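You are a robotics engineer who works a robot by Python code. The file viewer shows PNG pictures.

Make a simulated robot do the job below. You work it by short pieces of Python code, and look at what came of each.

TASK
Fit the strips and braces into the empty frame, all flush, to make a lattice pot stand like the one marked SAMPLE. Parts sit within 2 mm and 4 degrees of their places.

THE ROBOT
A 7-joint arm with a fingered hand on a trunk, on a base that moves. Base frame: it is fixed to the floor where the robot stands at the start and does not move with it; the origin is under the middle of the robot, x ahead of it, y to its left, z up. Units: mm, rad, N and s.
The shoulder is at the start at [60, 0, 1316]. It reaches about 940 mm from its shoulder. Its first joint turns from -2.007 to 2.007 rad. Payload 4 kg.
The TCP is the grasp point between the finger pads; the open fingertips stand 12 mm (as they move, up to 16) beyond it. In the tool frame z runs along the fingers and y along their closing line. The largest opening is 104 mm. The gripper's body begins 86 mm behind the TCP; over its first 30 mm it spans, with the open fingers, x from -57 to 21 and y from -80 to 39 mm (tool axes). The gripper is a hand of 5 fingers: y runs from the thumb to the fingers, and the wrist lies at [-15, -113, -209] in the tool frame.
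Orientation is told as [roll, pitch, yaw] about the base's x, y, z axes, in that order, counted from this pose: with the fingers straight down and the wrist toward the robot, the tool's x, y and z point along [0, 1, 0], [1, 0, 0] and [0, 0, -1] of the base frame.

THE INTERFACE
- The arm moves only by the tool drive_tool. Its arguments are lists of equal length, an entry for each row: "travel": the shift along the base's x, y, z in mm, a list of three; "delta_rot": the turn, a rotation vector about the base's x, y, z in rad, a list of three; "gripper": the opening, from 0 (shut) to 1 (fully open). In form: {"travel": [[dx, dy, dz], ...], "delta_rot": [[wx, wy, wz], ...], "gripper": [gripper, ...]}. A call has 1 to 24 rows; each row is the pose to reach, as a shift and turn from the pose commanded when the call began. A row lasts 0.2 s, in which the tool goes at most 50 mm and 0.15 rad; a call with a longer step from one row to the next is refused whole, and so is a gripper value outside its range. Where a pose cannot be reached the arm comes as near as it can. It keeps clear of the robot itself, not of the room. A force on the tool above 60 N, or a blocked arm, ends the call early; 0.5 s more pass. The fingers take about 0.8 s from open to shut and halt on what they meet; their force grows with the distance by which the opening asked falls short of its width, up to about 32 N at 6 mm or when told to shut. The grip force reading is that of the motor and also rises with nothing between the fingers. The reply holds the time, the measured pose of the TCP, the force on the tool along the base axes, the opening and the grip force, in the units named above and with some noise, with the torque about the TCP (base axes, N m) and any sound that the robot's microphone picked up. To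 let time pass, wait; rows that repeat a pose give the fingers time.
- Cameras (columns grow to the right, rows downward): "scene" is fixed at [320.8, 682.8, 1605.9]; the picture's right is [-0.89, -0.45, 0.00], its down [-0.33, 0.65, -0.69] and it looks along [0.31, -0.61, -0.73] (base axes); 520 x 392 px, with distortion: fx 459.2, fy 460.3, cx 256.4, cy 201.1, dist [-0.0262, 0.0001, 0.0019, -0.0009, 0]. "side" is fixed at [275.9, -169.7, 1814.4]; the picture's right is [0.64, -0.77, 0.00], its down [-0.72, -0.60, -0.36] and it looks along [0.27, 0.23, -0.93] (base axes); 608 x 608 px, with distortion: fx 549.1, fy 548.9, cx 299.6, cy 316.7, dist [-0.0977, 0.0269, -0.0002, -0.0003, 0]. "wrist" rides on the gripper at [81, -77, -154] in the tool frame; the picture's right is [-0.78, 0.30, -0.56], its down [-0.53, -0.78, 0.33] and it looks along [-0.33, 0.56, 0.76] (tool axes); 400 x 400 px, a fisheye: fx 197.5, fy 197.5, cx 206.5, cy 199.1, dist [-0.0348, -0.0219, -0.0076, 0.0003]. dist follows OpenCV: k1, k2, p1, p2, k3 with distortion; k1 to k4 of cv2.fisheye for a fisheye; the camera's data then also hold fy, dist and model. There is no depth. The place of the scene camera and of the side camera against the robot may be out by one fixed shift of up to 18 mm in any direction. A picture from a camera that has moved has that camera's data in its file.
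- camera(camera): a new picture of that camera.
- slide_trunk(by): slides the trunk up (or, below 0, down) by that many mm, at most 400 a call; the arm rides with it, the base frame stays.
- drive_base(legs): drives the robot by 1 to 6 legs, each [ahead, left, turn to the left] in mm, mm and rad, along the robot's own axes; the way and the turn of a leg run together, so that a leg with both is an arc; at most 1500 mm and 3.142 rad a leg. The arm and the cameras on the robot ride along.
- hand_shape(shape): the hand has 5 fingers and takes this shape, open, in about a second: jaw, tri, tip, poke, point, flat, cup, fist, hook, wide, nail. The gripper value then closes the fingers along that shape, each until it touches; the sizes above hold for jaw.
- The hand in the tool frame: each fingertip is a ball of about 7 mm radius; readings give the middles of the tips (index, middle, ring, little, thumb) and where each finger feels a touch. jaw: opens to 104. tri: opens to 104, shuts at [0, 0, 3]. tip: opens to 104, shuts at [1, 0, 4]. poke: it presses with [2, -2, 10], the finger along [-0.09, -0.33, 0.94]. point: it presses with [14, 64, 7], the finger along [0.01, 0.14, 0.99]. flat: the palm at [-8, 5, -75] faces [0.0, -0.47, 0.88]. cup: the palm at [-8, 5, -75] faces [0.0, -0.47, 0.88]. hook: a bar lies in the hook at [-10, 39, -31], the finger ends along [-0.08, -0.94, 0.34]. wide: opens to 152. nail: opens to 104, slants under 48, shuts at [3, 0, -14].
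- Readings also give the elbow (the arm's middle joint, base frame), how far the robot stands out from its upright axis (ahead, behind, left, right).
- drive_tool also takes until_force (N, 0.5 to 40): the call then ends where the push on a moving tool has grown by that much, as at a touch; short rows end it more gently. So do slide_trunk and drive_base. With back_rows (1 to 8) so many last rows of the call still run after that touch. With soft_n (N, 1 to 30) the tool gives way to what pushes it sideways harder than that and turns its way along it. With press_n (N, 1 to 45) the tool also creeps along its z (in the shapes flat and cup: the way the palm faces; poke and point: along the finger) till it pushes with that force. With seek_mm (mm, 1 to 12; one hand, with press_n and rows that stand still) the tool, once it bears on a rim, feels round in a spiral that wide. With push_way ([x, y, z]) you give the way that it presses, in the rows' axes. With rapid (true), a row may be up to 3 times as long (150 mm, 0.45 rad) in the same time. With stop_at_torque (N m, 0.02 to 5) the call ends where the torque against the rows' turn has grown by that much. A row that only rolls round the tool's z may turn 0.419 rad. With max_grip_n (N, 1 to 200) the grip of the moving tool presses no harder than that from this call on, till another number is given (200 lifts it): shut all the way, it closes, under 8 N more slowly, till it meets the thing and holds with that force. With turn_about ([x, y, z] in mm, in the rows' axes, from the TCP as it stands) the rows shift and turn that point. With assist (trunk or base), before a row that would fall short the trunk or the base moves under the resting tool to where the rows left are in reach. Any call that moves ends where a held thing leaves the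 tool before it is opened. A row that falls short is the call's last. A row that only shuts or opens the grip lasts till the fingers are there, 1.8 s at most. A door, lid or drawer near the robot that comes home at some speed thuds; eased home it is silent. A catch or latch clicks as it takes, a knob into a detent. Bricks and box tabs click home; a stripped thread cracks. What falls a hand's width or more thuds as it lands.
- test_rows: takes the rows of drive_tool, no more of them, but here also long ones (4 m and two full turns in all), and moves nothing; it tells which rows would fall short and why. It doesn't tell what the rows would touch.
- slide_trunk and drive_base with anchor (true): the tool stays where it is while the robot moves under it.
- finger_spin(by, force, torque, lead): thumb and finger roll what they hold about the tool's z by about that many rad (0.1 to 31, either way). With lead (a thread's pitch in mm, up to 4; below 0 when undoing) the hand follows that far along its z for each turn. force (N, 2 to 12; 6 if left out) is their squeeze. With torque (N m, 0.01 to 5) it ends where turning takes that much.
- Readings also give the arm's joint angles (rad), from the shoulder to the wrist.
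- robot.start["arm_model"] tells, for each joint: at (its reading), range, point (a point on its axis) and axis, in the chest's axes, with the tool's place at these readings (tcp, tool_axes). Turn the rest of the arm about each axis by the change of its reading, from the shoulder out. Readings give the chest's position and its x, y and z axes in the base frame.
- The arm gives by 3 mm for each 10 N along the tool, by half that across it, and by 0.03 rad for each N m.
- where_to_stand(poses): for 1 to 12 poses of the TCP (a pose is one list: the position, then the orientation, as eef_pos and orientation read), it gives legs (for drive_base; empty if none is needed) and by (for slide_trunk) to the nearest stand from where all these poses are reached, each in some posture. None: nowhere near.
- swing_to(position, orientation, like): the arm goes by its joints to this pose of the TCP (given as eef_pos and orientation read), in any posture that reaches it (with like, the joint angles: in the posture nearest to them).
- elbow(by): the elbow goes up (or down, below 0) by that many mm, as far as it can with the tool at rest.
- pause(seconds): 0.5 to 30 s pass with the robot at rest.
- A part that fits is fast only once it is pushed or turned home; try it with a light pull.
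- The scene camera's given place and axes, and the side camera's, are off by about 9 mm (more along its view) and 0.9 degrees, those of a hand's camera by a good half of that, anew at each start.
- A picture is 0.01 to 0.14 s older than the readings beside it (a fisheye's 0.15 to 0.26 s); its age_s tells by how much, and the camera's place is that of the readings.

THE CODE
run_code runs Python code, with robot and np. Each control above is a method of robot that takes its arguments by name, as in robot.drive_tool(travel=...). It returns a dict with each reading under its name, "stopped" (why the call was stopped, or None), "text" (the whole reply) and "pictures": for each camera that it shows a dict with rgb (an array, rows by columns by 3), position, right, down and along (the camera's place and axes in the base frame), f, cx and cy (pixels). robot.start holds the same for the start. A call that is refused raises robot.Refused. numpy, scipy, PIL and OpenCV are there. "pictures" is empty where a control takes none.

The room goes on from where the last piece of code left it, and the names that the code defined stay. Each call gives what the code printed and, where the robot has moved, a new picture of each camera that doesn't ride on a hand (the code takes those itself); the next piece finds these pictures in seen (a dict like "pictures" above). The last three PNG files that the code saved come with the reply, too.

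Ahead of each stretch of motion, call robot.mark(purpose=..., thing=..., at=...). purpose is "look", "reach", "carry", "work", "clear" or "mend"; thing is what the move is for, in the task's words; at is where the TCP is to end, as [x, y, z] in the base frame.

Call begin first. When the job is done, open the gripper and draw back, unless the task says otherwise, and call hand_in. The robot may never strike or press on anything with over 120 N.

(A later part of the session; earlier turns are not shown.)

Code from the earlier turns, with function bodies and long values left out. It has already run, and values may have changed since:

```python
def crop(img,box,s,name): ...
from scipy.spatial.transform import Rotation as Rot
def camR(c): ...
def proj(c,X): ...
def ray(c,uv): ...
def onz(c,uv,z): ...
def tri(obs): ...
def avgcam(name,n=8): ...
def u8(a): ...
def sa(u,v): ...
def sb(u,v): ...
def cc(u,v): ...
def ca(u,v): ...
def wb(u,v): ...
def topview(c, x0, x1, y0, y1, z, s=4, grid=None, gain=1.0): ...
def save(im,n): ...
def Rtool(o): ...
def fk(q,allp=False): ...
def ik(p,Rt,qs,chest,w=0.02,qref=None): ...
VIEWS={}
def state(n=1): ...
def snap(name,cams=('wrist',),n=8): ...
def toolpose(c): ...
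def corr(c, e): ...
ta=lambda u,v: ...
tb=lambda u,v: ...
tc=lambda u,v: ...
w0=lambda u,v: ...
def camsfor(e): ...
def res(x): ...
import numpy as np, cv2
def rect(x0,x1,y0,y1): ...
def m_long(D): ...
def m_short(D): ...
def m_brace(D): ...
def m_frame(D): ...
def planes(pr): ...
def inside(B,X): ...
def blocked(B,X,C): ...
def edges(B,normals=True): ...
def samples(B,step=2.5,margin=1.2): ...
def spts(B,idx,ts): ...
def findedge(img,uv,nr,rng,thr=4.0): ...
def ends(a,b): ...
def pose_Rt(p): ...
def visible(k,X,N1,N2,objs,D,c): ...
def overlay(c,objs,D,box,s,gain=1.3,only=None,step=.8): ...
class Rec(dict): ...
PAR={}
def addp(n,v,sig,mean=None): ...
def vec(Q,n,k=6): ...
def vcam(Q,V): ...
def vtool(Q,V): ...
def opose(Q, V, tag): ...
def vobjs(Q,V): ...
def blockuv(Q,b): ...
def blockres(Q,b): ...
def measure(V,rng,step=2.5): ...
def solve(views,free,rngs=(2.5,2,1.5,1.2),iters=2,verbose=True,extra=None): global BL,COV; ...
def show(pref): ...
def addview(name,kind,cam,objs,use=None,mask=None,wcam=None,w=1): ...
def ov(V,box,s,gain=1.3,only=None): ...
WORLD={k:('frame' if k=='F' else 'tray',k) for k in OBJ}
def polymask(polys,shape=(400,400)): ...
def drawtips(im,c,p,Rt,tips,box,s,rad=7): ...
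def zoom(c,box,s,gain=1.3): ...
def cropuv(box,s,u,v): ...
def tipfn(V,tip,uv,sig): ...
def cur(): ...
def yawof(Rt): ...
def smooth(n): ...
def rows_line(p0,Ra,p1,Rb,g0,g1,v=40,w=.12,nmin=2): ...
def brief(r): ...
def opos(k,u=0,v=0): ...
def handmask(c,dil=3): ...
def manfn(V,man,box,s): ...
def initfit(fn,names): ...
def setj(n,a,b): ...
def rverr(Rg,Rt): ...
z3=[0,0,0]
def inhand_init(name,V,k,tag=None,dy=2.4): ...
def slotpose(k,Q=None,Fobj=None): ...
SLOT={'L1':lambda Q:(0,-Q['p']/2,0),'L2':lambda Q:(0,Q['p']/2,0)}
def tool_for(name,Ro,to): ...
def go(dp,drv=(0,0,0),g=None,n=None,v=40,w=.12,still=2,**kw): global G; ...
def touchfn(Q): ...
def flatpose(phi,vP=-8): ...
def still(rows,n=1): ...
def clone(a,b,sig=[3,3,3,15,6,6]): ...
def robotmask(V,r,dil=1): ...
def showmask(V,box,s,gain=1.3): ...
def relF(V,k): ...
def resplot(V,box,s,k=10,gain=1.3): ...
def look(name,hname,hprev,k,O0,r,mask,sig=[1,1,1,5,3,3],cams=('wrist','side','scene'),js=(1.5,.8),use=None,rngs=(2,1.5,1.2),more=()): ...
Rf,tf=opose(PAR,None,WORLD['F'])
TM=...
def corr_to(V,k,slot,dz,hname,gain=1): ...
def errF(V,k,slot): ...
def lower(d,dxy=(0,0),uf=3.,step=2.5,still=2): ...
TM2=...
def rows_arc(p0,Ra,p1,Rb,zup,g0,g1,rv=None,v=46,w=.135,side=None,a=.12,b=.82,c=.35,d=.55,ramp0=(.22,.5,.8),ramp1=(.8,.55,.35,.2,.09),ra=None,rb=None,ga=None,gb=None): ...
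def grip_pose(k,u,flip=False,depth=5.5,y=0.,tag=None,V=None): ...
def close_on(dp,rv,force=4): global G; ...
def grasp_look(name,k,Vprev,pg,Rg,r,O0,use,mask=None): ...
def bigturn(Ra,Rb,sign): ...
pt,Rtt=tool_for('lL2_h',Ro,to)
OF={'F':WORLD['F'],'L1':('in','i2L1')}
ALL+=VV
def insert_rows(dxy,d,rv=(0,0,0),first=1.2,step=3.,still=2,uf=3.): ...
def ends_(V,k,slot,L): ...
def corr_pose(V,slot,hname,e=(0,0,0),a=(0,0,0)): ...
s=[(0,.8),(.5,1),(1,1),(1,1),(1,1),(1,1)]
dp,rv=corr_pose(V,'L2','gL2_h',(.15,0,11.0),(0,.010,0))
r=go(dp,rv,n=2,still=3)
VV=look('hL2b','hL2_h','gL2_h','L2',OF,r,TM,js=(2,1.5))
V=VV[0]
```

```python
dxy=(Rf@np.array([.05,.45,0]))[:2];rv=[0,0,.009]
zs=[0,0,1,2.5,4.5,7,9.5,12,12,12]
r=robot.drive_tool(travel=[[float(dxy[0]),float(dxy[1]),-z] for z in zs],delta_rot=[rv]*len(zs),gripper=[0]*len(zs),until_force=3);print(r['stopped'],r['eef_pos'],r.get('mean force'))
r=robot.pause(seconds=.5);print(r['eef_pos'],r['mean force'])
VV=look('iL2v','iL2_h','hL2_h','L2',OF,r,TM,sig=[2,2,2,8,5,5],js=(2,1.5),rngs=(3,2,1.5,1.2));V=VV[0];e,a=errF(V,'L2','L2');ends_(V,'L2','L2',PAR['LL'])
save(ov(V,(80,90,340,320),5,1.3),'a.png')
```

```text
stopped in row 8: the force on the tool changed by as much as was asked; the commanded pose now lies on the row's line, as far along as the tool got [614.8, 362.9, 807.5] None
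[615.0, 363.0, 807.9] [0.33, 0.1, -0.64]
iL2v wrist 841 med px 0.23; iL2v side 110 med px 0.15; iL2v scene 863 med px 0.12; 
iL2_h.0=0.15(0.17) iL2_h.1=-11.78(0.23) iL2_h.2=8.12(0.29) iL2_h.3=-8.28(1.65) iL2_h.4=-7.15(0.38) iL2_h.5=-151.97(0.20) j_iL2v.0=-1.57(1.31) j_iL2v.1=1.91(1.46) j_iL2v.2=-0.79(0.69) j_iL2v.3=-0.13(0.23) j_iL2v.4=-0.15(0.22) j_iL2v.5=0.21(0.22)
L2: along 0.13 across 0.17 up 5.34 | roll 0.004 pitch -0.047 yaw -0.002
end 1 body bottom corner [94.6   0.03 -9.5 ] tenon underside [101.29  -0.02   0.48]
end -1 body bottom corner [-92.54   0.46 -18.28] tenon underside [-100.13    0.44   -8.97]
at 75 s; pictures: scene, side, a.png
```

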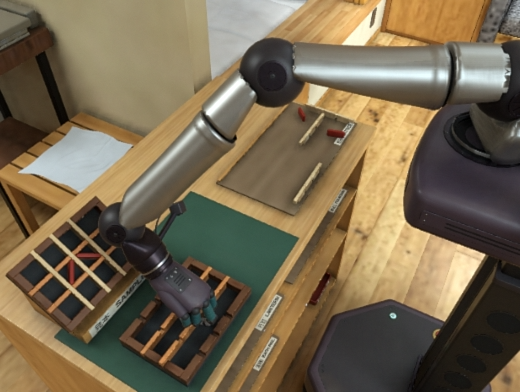

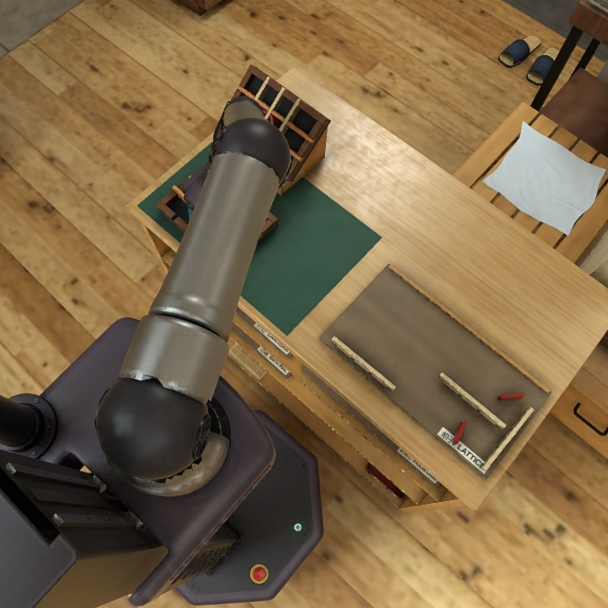

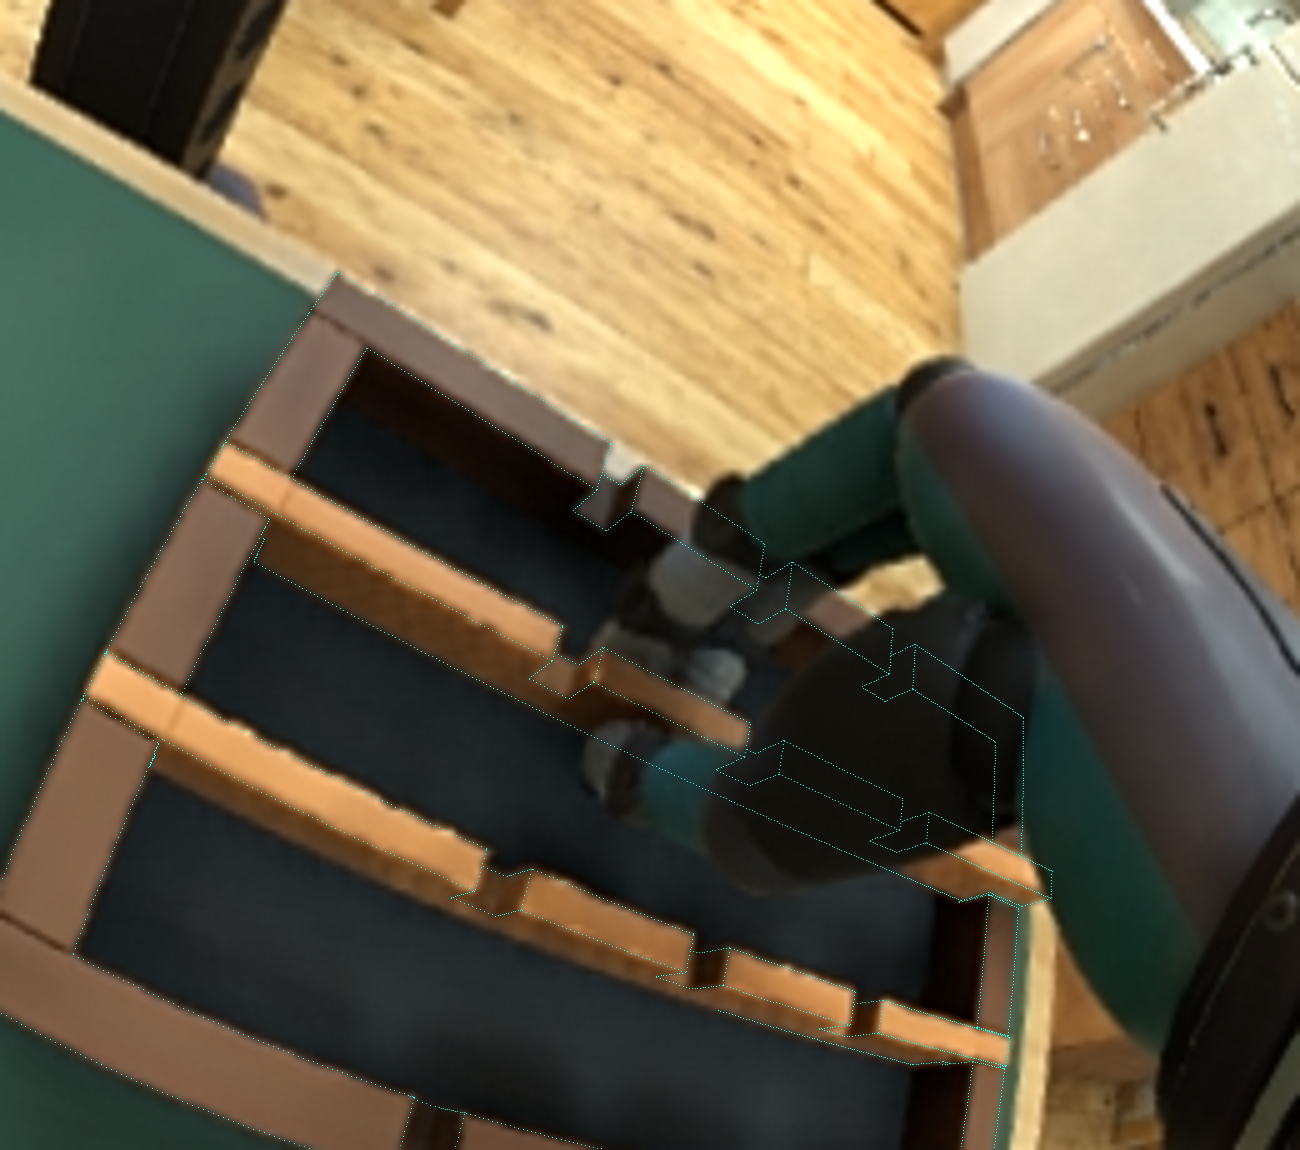

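```python
dp,rv=corr_pose(V,'L2','iL2_h',(-.45,0,0));print(dp,rv)
d0=Rf@np.array([-1.5,0,.2])
T=[d0,d0]+[d0+(dp-d0)*a for a in (.15,.35,.6,.85,1,1)];W=[np.zeros(3)]*2+[rv*a for a in (.15,.35,.6,.85,1,1)]
r=robot.drive_tool(travel=[list(map(float,t)) for t in T],delta_rot=[list(map(float,w)) for w in W],gripper=[0]*len(T),until_force=4);print(r['stopped'],r['eef_pos'],r.get('mean force'))
r=robot.pause(seconds=.5);print(r['eef_pos'],r['mean force'])
VV=look('jL2','jL2_h','iL2_h','L2',OF,r,TM,sig=[2,2,2,8,5,5],js=(2,1.5),rngs=(3,2,1.5,1.2));V=VV[0];e,a=errF(V,'L2','L2');ends_(V,'L2','L2',PAR['LL'])
save(ov(V,(80,90,340,320),5,1.3),'a.png')
```

```text
[ 0.184 -0.941 -4.778] [-0.047 -0.002  0.002]
stopped in row 7: the force on the tool changed by as much as was asked; the commanded pose now lies on the row's line, as far along as the tool got [615.8, 361.1, 807.5] None
[615.6, 360.6, 807.6] [0.31, 0.22, 0.15]
jL2 wrist 821 med px 0.21; jL2 side 52 med px 0.15; jL2 scene 864 med px 0.13; 
jL2_h.0=0.83(0.18) jL2_h.1=-11.65(0.24) jL2_h.2=9.09(0.31) jL2_h.3=-8.41(1.65) jL2_h.4=-10.91(0.42) jL2_h.5=-151.63(0.22) j_jL2.0=0.52(1.33) j_jL2.1=0.30(1.47) j_jL2.2=-0.97(0.72) j_jL2.3=0.19(0.23) j_jL2.4=-0.64(0.24) j_jL2.5=-0.23(0.21)
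L2: along -0.96 across 0.69 up 5.18 | roll -0.003 pitch -0.047 yaw 0.004
end 1 body bottom corner [93.51  0.99 -9.66] tenon underside [100.19   1.04   0.32]
end -1 body bottom corner [-93.63   0.3  -18.45] tenon underside [-101.22    0.3    -9.14]
at 77 s; pictures: scene, side, a.png
```

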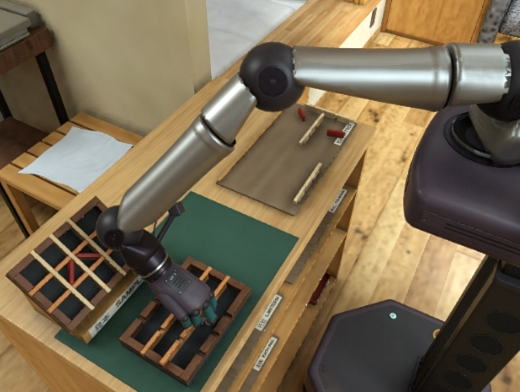

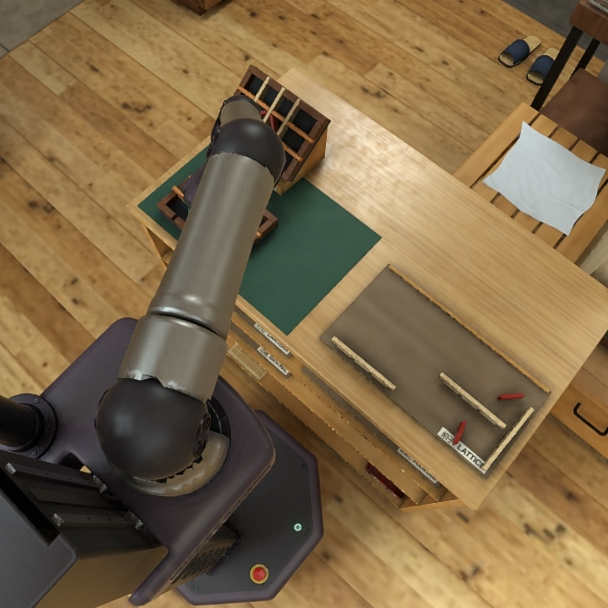

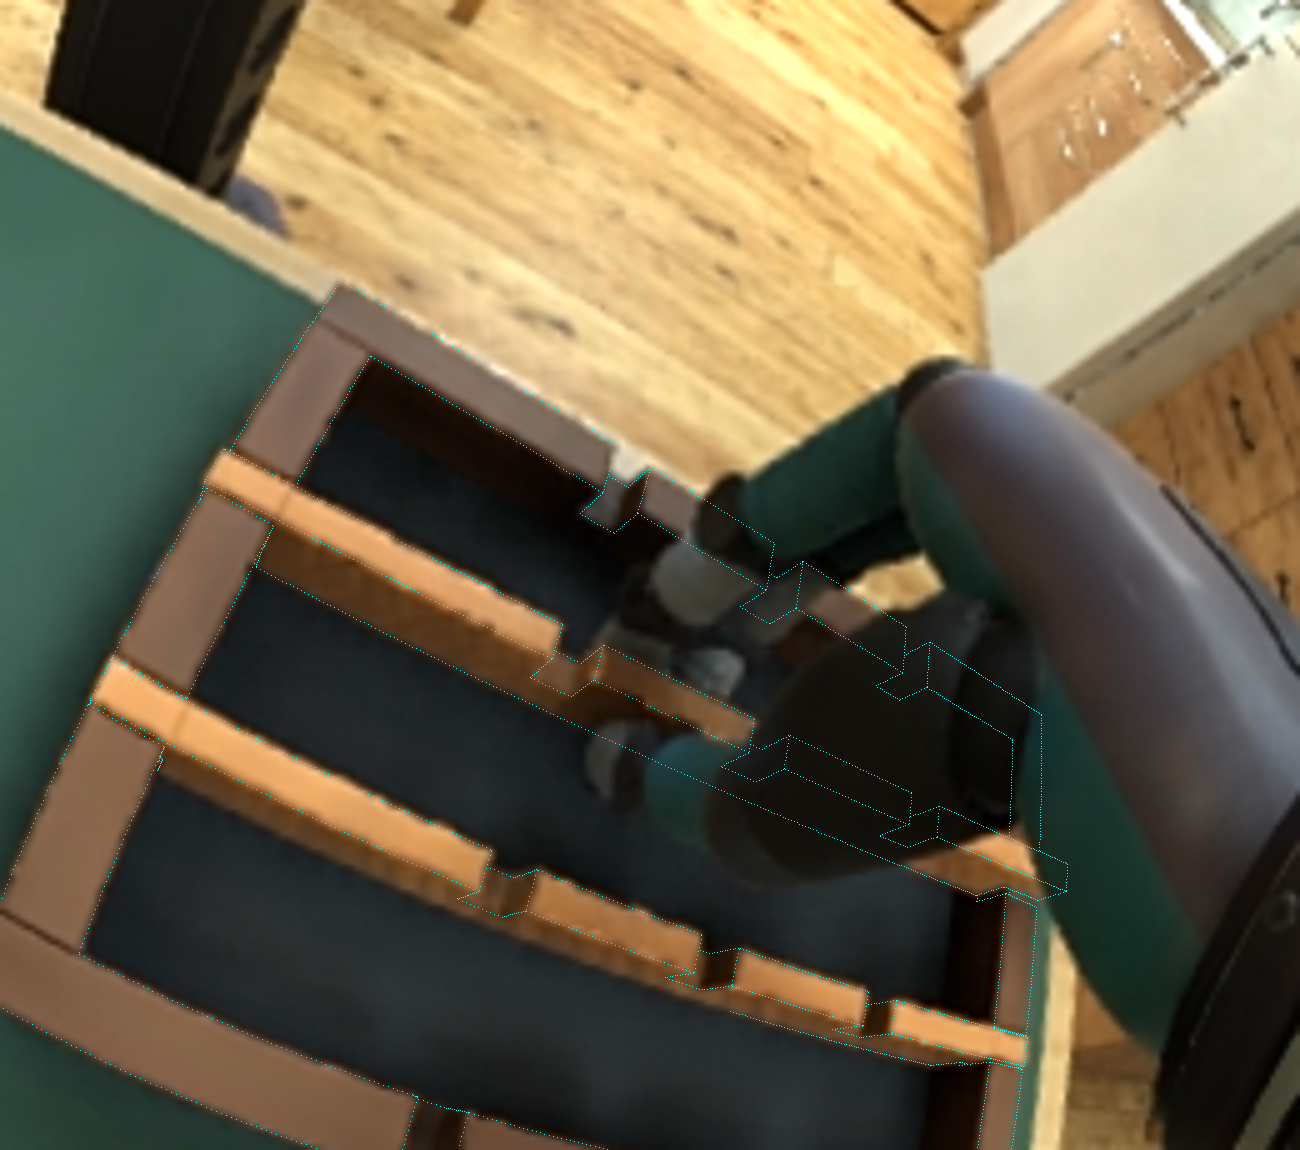

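```python
d0=Rf@np.array([0,-.6,.2]);rv=[0,0,-.007]
r=robot.drive_tool(travel=[list(map(float,d0))]*4,delta_rot=[rv]*4,gripper=[0]*4);print(r['eef_pos'],r['mean force'])
VV=look('kL2','kL2_h','jL2_h','L2',OF,r,TM,sig=[2,2,2,8,5,5],js=(2,1.5),rngs=(2,1.5,1.2));V=VV[0];e,a=errF(V,'L2','L2');ends_(V,'L2','L2',PAR['LL'])
save(np.hstack([zoom(VV[2]['cam'],(145,330,185,375),15),zoom(VIEWS['iL2v']['scene'],(145,330,185,375),15)]),'b.png')
```

```text
[615.3, 361.6, 806.1] [0.17, 1.47, -0.23]
kL2 wrist 822 med px 0.20; kL2 side 77 med px 0.13; kL2 scene 873 med px 0.12; 
kL2_h.0=0.75(0.18) kL2_h.1=-11.65(0.23) kL2_h.2=9.26(0.31) kL2_h.3=-8.25(1.67) kL2_h.4=-11.50(0.41) kL2_h.5=-151.34(0.21) j_kL2.0=-1.82(1.35) j_kL2.1=1.21(1.48) j_kL2.2=1.50(0.72) j_kL2.3=-1.01(0.24) j_kL2.4=0.67(0.24) j_kL2.5=-0.23(0.22)
L2: along -1.13 across 0.07 up 5.32 | roll -0.002 pitch -0.050 yaw -0.003
end 1 body bottom corner [93.39 -0.21 -9.21] tenon underside [100.05  -0.21   0.79]
end -1 body bottom corner [-93.71   0.26 -18.62] tenon underside [-101.34    0.3    -9.33]
at 78 s; pictures: scene, side, b.png
```

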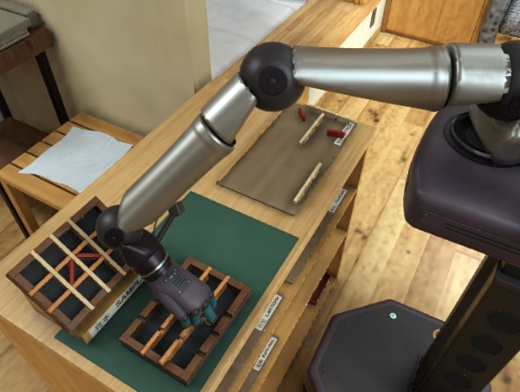

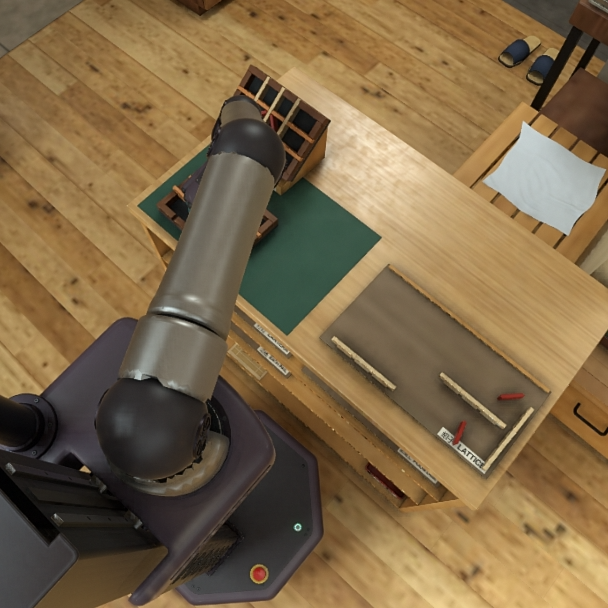

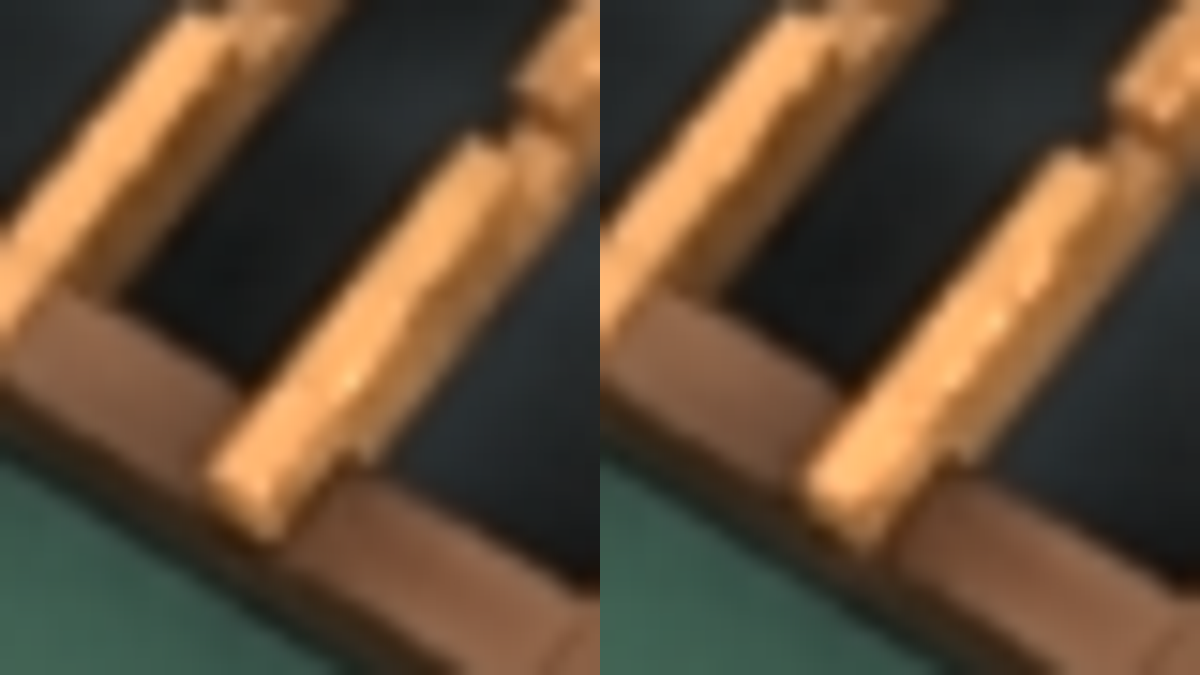

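```python
zs=[1,2,3,4,5,5,5];us=[0,0,.2,.5,.7,.7,.7]
r=robot.drive_tool(travel=[list(map(float,Rf@np.array([u,0,-z]))) for u,z in zip(us,zs)],delta_rot=[z3]*7,gripper=[0]*7,until_force=3.5);print(r['stopped'],r['eef_pos'],r.get('mean force'))
if r['stopped']: r=robot.pause(seconds=.5);print(r['eef_pos'],r['mean force'])
VV=look('mL2','mL2_h','kL2_h','L2',OF,r,TM,sig=[2,2,2,8,8,5],js=(2,1.5),rngs=(4,3,2,1.5,1.2));V=VV[0];e,a=errF(V,'L2','L2');ends_(V,'L2','L2',PAR['LL'])
save(ov(V,(80,90,340,320),5,1.3),'a.png');save(ov(VV[2],(110,235,270,392),7),'c.png')
```

```text
stopped in row 5: the force on the tool changed by as much as was asked; the commanded pose now lies on the row's line, as far along as the tool got [615.4, 360.0, 803.7] None
[615.4, 360.0, 803.7] [0.05, 1.66, 0.69]
mL2 wrist 818 med px 0.20; mL2 side 68 med px 0.14; mL2 scene 864 med px 0.12; 
mL2_h.0=0.86(0.18) mL2_h.1=-12.13(0.23) mL2_h.2=8.84(0.31) mL2_h.3=-8.64(1.70) mL2_h.4=-9.61(0.41) mL2_h.5=-151.34(0.21) j_mL2.0=-0.97(1.34) j_mL2.1=0.69(1.46) j_mL2.2=1.08(0.72) j_mL2.3=-0.18(0.23) j_mL2.4=0.36(0.23) j_mL2.5=-0.82(0.21)
L2: along -0.79 across -0.03 up 3.27 | roll -0.005 pitch -0.031 yaw -0.001
end 1 body bottom corner [ 93.42  -0.23 -13.11] tenon underside [100.27  -0.19  -3.25]
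end -1 body bottom corner [-93.83  -0.02 -18.83] tenon underside [-101.27    0.03   -9.4 ]
at 80 s; pictures: scene, side, a.png, c.png
```

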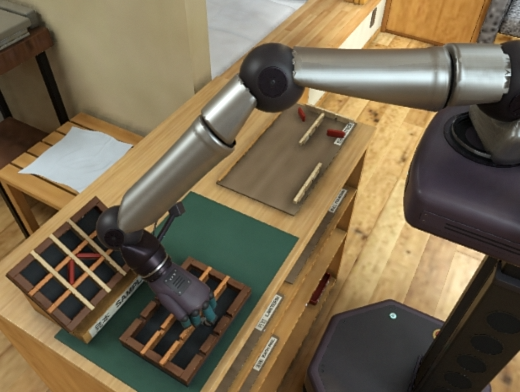

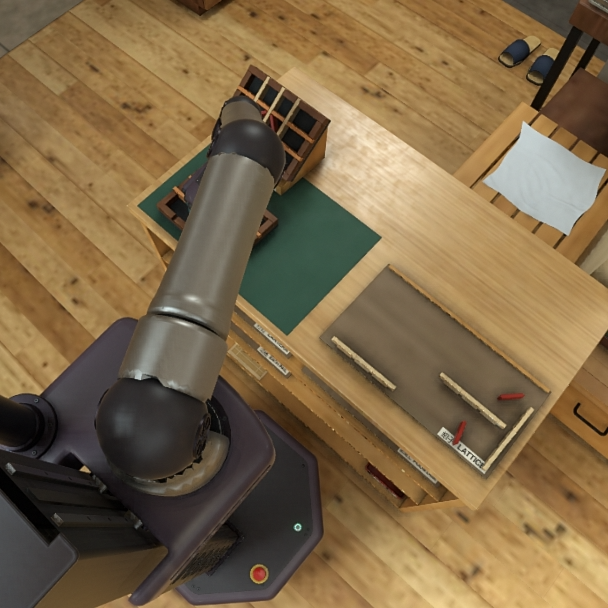

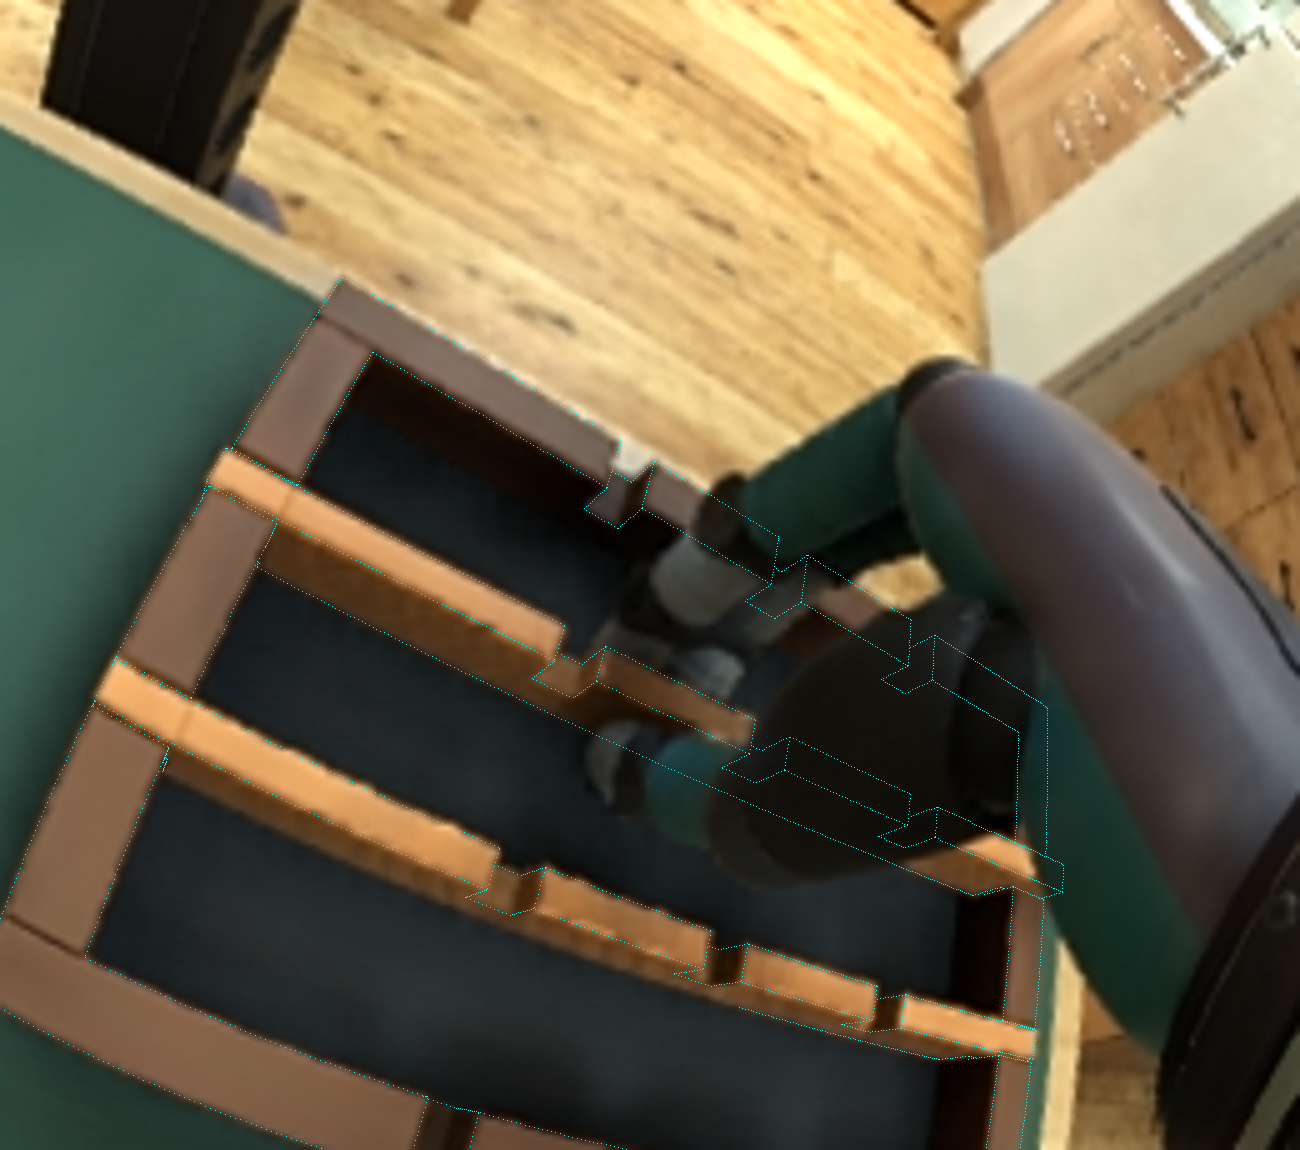

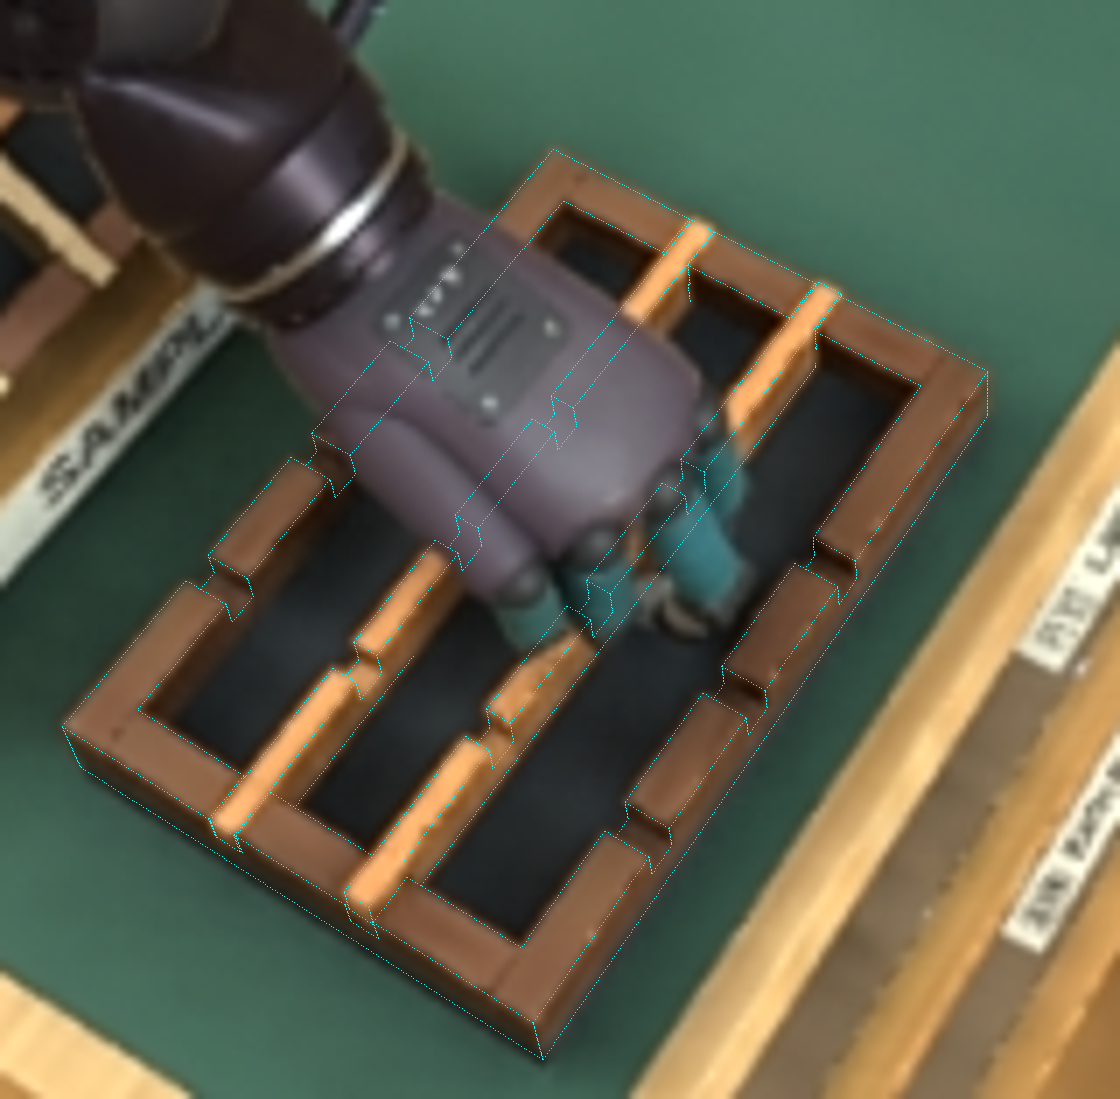

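```python
robot.mark(purpose='clear',thing='long strip',at=[615,361,829])
G=.18;d0=Rf@np.array([.7,0,0])
r=robot.drive_tool(travel=[[float(d0[0]),float(d0[1]),a] for a in (.3,.6,6,16,24,25,25,25,25)],delta_rot=[z3]*9,gripper=[.14]+[G]*8);brief(r)
for i,x in enumerate([0,22,1,0,0,0]): addp(f'iL2.{i}',x,[.6,.5,4,2,4,.4][i])
OF={'F':WORLD['F'],'L1':('in','i2L1'),'L2':('in','iL2')}
VV=look('pL2',None,None,None,OF,r,TM2,more=('iL2',),js=(2,1.5),rngs=(3,2,1.5,1.2));V=VV[0];errF(V,'L2','L2')
save(ov(V,(80,90,340,320),5,1.3),'a.png');save(zoom(VV[2]['cam'],(110,235,270,392),7),'c.png')
```

```text
{'stopped': None, 'time_s': 82.5, 'eef_pos': [614.6, 362.2, 828.9], 'orientation': [0.068, -0.077, 3.037], 'wrist_force': [0.0, -0.2, 0.8], 'mean force': [-0.21, 0.07, 0.27], 'ft_torque': [-0.02, 0.03, 0.03], 'gripper_width': 19.4, 'grip_force': 0.1, 'shape': 'tri', 'fingertips': [[9.2, 16.1, 3.3], [-7.6, 15.8, 4.2], [-25.9, -7.1, -55.3], [-36.0, -9.3, -62.5], [-0.2, -18.3, 2.4]], 'joint angles': [-0.45, 1.522, 0.447, 0.833, -0.044, 1.415, -2.384], "joints allow a turn about the tool's z of": [6.283, -0.873]}
pL2 wrist 866 med px 0.20; pL2 side 42 med px 0.11; pL2 scene 873 med px 0.13; 
iL2.0=-0.31(0.25) iL2.1=22.18(0.15) iL2.2=0.23(0.28) iL2.3=-0.15(1.28) iL2.4=0.08(0.39) iL2.5=-0.10(0.18) j_pL2.0=-0.48(1.40) j_pL2.1=0.21(1.55) j_pL2.2=0.66(0.75) j_pL2.3=0.02(0.28) j_pL2.4=0.39(0.28) j_pL2.5=0.39(0.24)
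L2: along -0.31 across 0.17 up 0.23 | roll -0.002 pitch 0.001 yaw -0.001
at 83 s; pictures: scene, side, a.png, c.png
```

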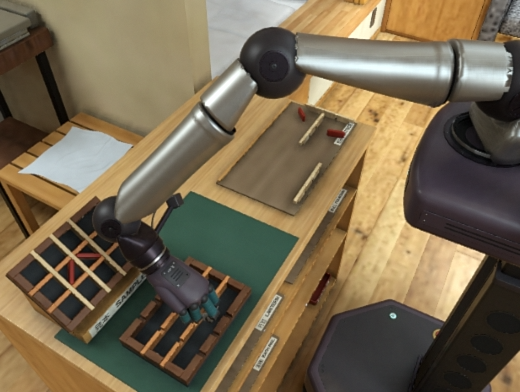

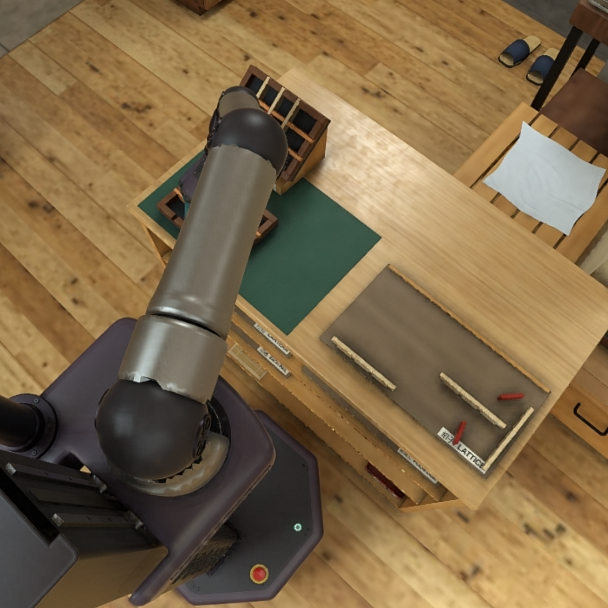

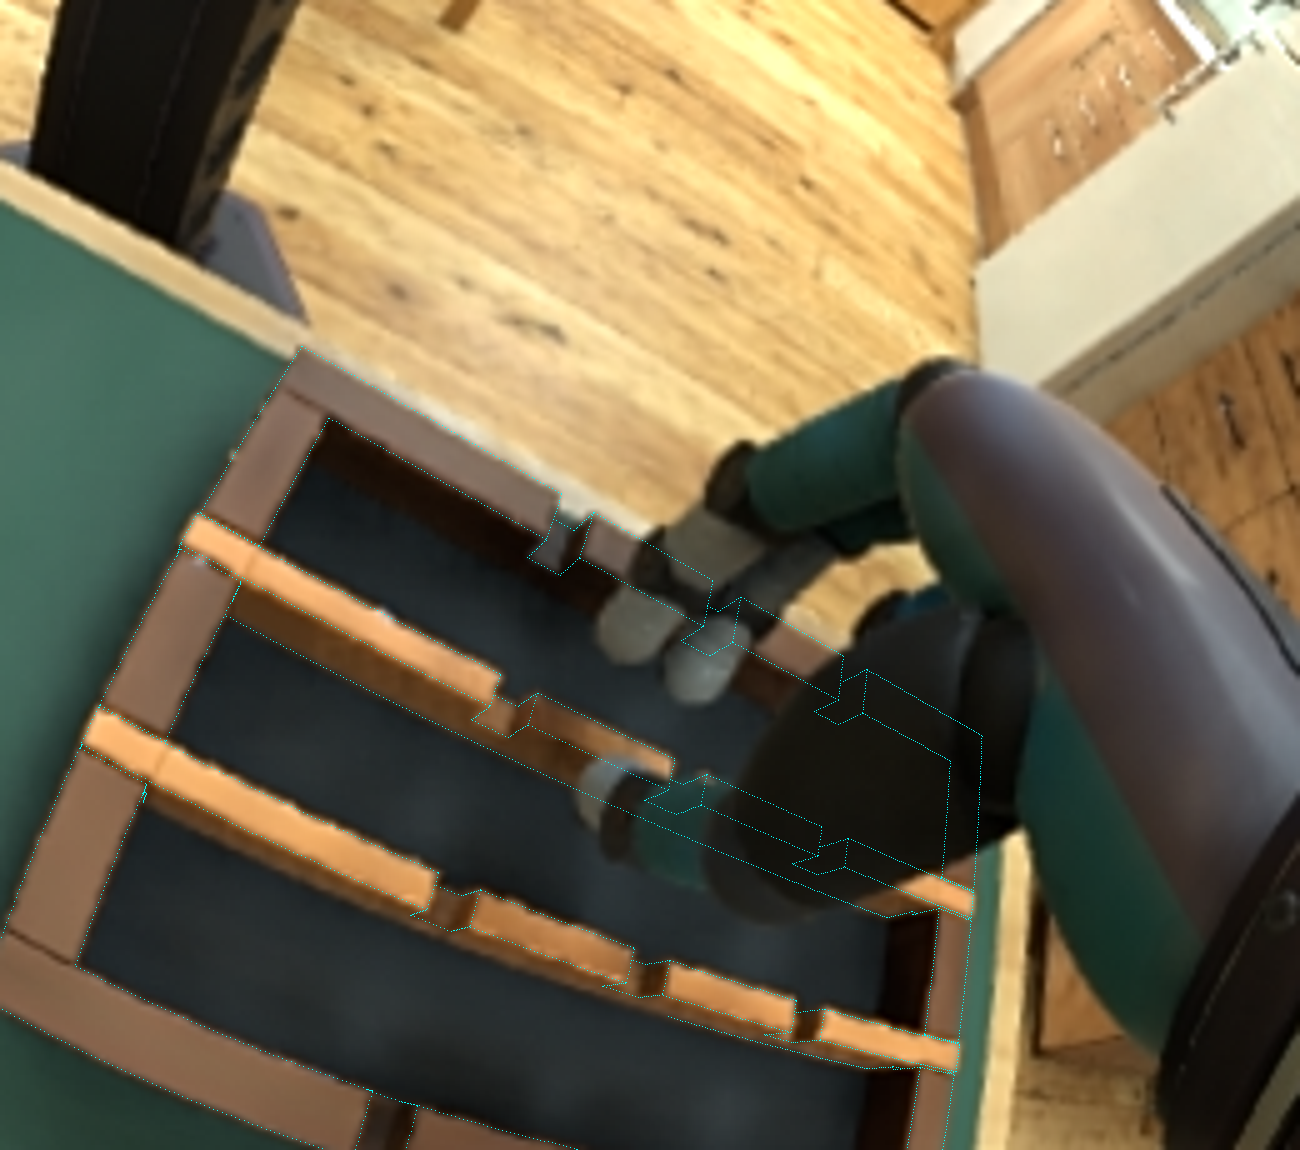

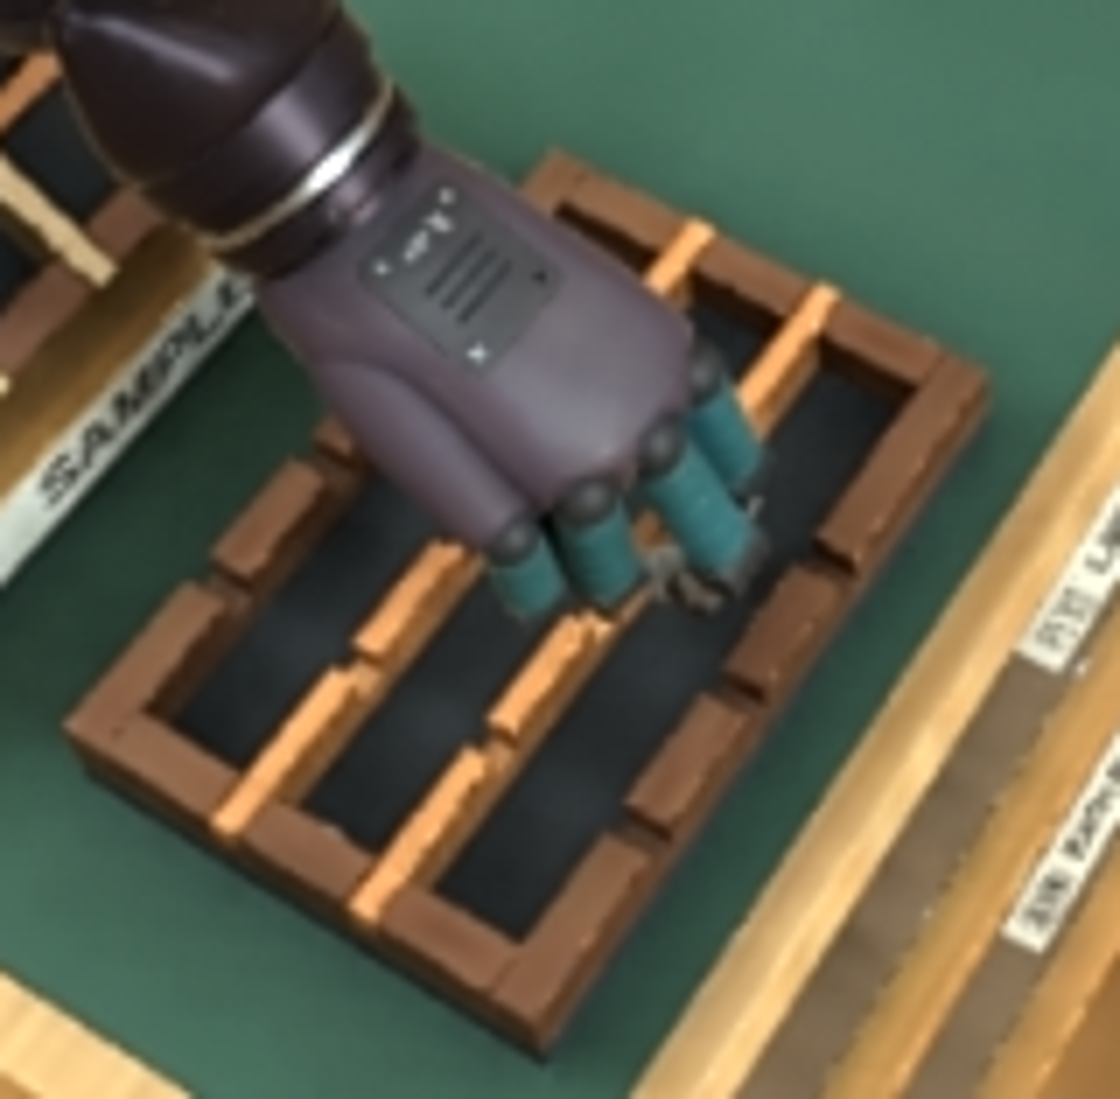

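```python
ALL+=VV;setj('pL2',1,.7)
SLOT.update({f'S{i+1}':(lambda Q,i=i:(Q['n1']-i*Q['p'],0,np.pi/2)) for i in range(3)})
p,Rt=vtool(PAR,V)
for flip in (True,False):
    pg,Rg=grip_pose('S1',0,flip,depth=4.5,y=-.3)
    rv=rverr(Rg,Rt) if flip else bigturn(Rt,Rg,-1)
    rows=rows_arc(p,Rt,pg,Rg,862,G,.2,rv=rv,a=.05,w=.147)
    print(flip,pg,yawof(Rg),len(rows['travel']))
    if len(rows['travel'])<=24: print(robot.test_rows(**rows)['text'])
    if flip:
        q=np.array(r['joint angles']);ch=np.array(r['chest position'])
        for T_,W_ in zip(rows['travel'],rows['delta_rot']):
            q,e=ik(p+T_,Rot.from_rotvec(W_).as_matrix()@Rt,q,ch)
        print(q,e,(fk(q,True)[2][3]+ch).round())
```

```text
True [578.855 -68.201 801.843] [0.    0.    3.121] 15
every row is in reach
fingertips at the last pose, as now bent (base frame): [[564.0, -76.0, 799.0], [565.0, -59.0, 799.0], [588.0, -42.0, 859.0], [590.0, -31.0, 865.0], [598.0, -67.0, 800.0]]
[ 0.359  1.278  0.231  1.561 -0.402  1.011 -3.001] 2.319673493330779e-08 [ 569.  -95. 1336.]
False [579.455 -68.213 801.843] [ 0.     0.    -0.021] 26
at 83 s; pictures: scene, side
```

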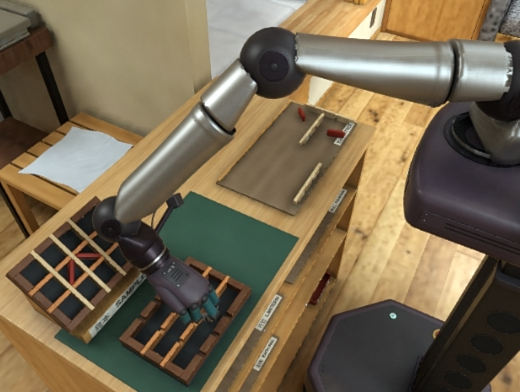

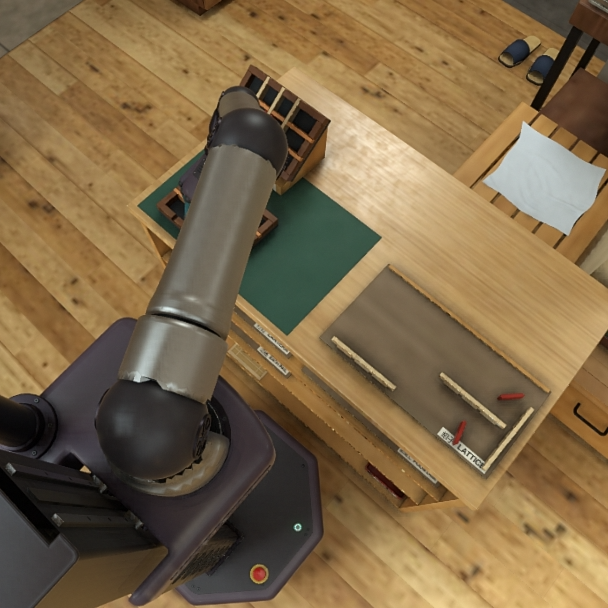

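```python
pg,Rg=grip_pose('S1',0,True,depth=4.5,y=-.3)
rows=still(rows_arc(p,Rt,pg+[0,0,22],Rg,858,G,.22,a=.03,b=.93,c=.2,d=.65,ramp1=(.75,.45,.2)),3)
robot.mark(purpose='reach',thing='short strip',at=[float(x) for x in pg])
r=robot.drive_tool(**rows);G=.22;brief(r)
OT={k:WORLD[k] for k in('S1','S2','S3','B1','B2')}
VV=look('hS1',None,None,None,OT,r,TM2,cams=('wrist',),js=(2,1.5),rngs=(3,2,1.5,1.2));V=VV[0]
p,Rt=vtool(PAR,V);print('error in tool',Rt.T@(pg-p),rverr(Rg,Rt))
save(drawtips(ov(V,(30,120,310,385),4.5,1.3),vcam(PAR,V),p,Rt,r['fingertips'],(30,120),4.5),'a.png')
```

```text
{'stopped': None, 'time_s': 86.3, 'eef_pos': [578.8, -66.6, 825.4], 'orientation': [0.0, -0.001, 3.119], 'wrist_force': [-0.9, -0.7, 0.7], 'mean force': [0.06, 0.17, -0.13], 'ft_torque': [-0.01, 0.01, 0.01], 'gripper_width': 22.5, 'grip_force': 0.2, 'shape': 'tri', 'fingertips': [[9.8, 20.0, 3.5], [-7.3, 18.1, 3.9], [-25.9, -7.1, -55.3], [-36.0, -9.3, -62.5], [0.4, -20.2, 2.9]], 'joint angles': [0.476, 1.257, 0.405, 1.6, -0.569, 1.091, -2.868], "joints allow a turn about the tool's z of": [3.491, -0.873]}
hS1 wrist 255 med px 0.21; 
j_hS1.0=0.50(1.77) j_hS1.1=0.33(1.92) j_hS1.2=0.81(1.51) j_hS1.3=-1.06(0.36) j_hS1.4=0.74(0.49) j_hS1.5=0.01(0.44)
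error in tool [-0.594 -1.375 23.019] [ 0.001 -0.003  0.001]
at 86 s; pictures: scene, side, a.png
```

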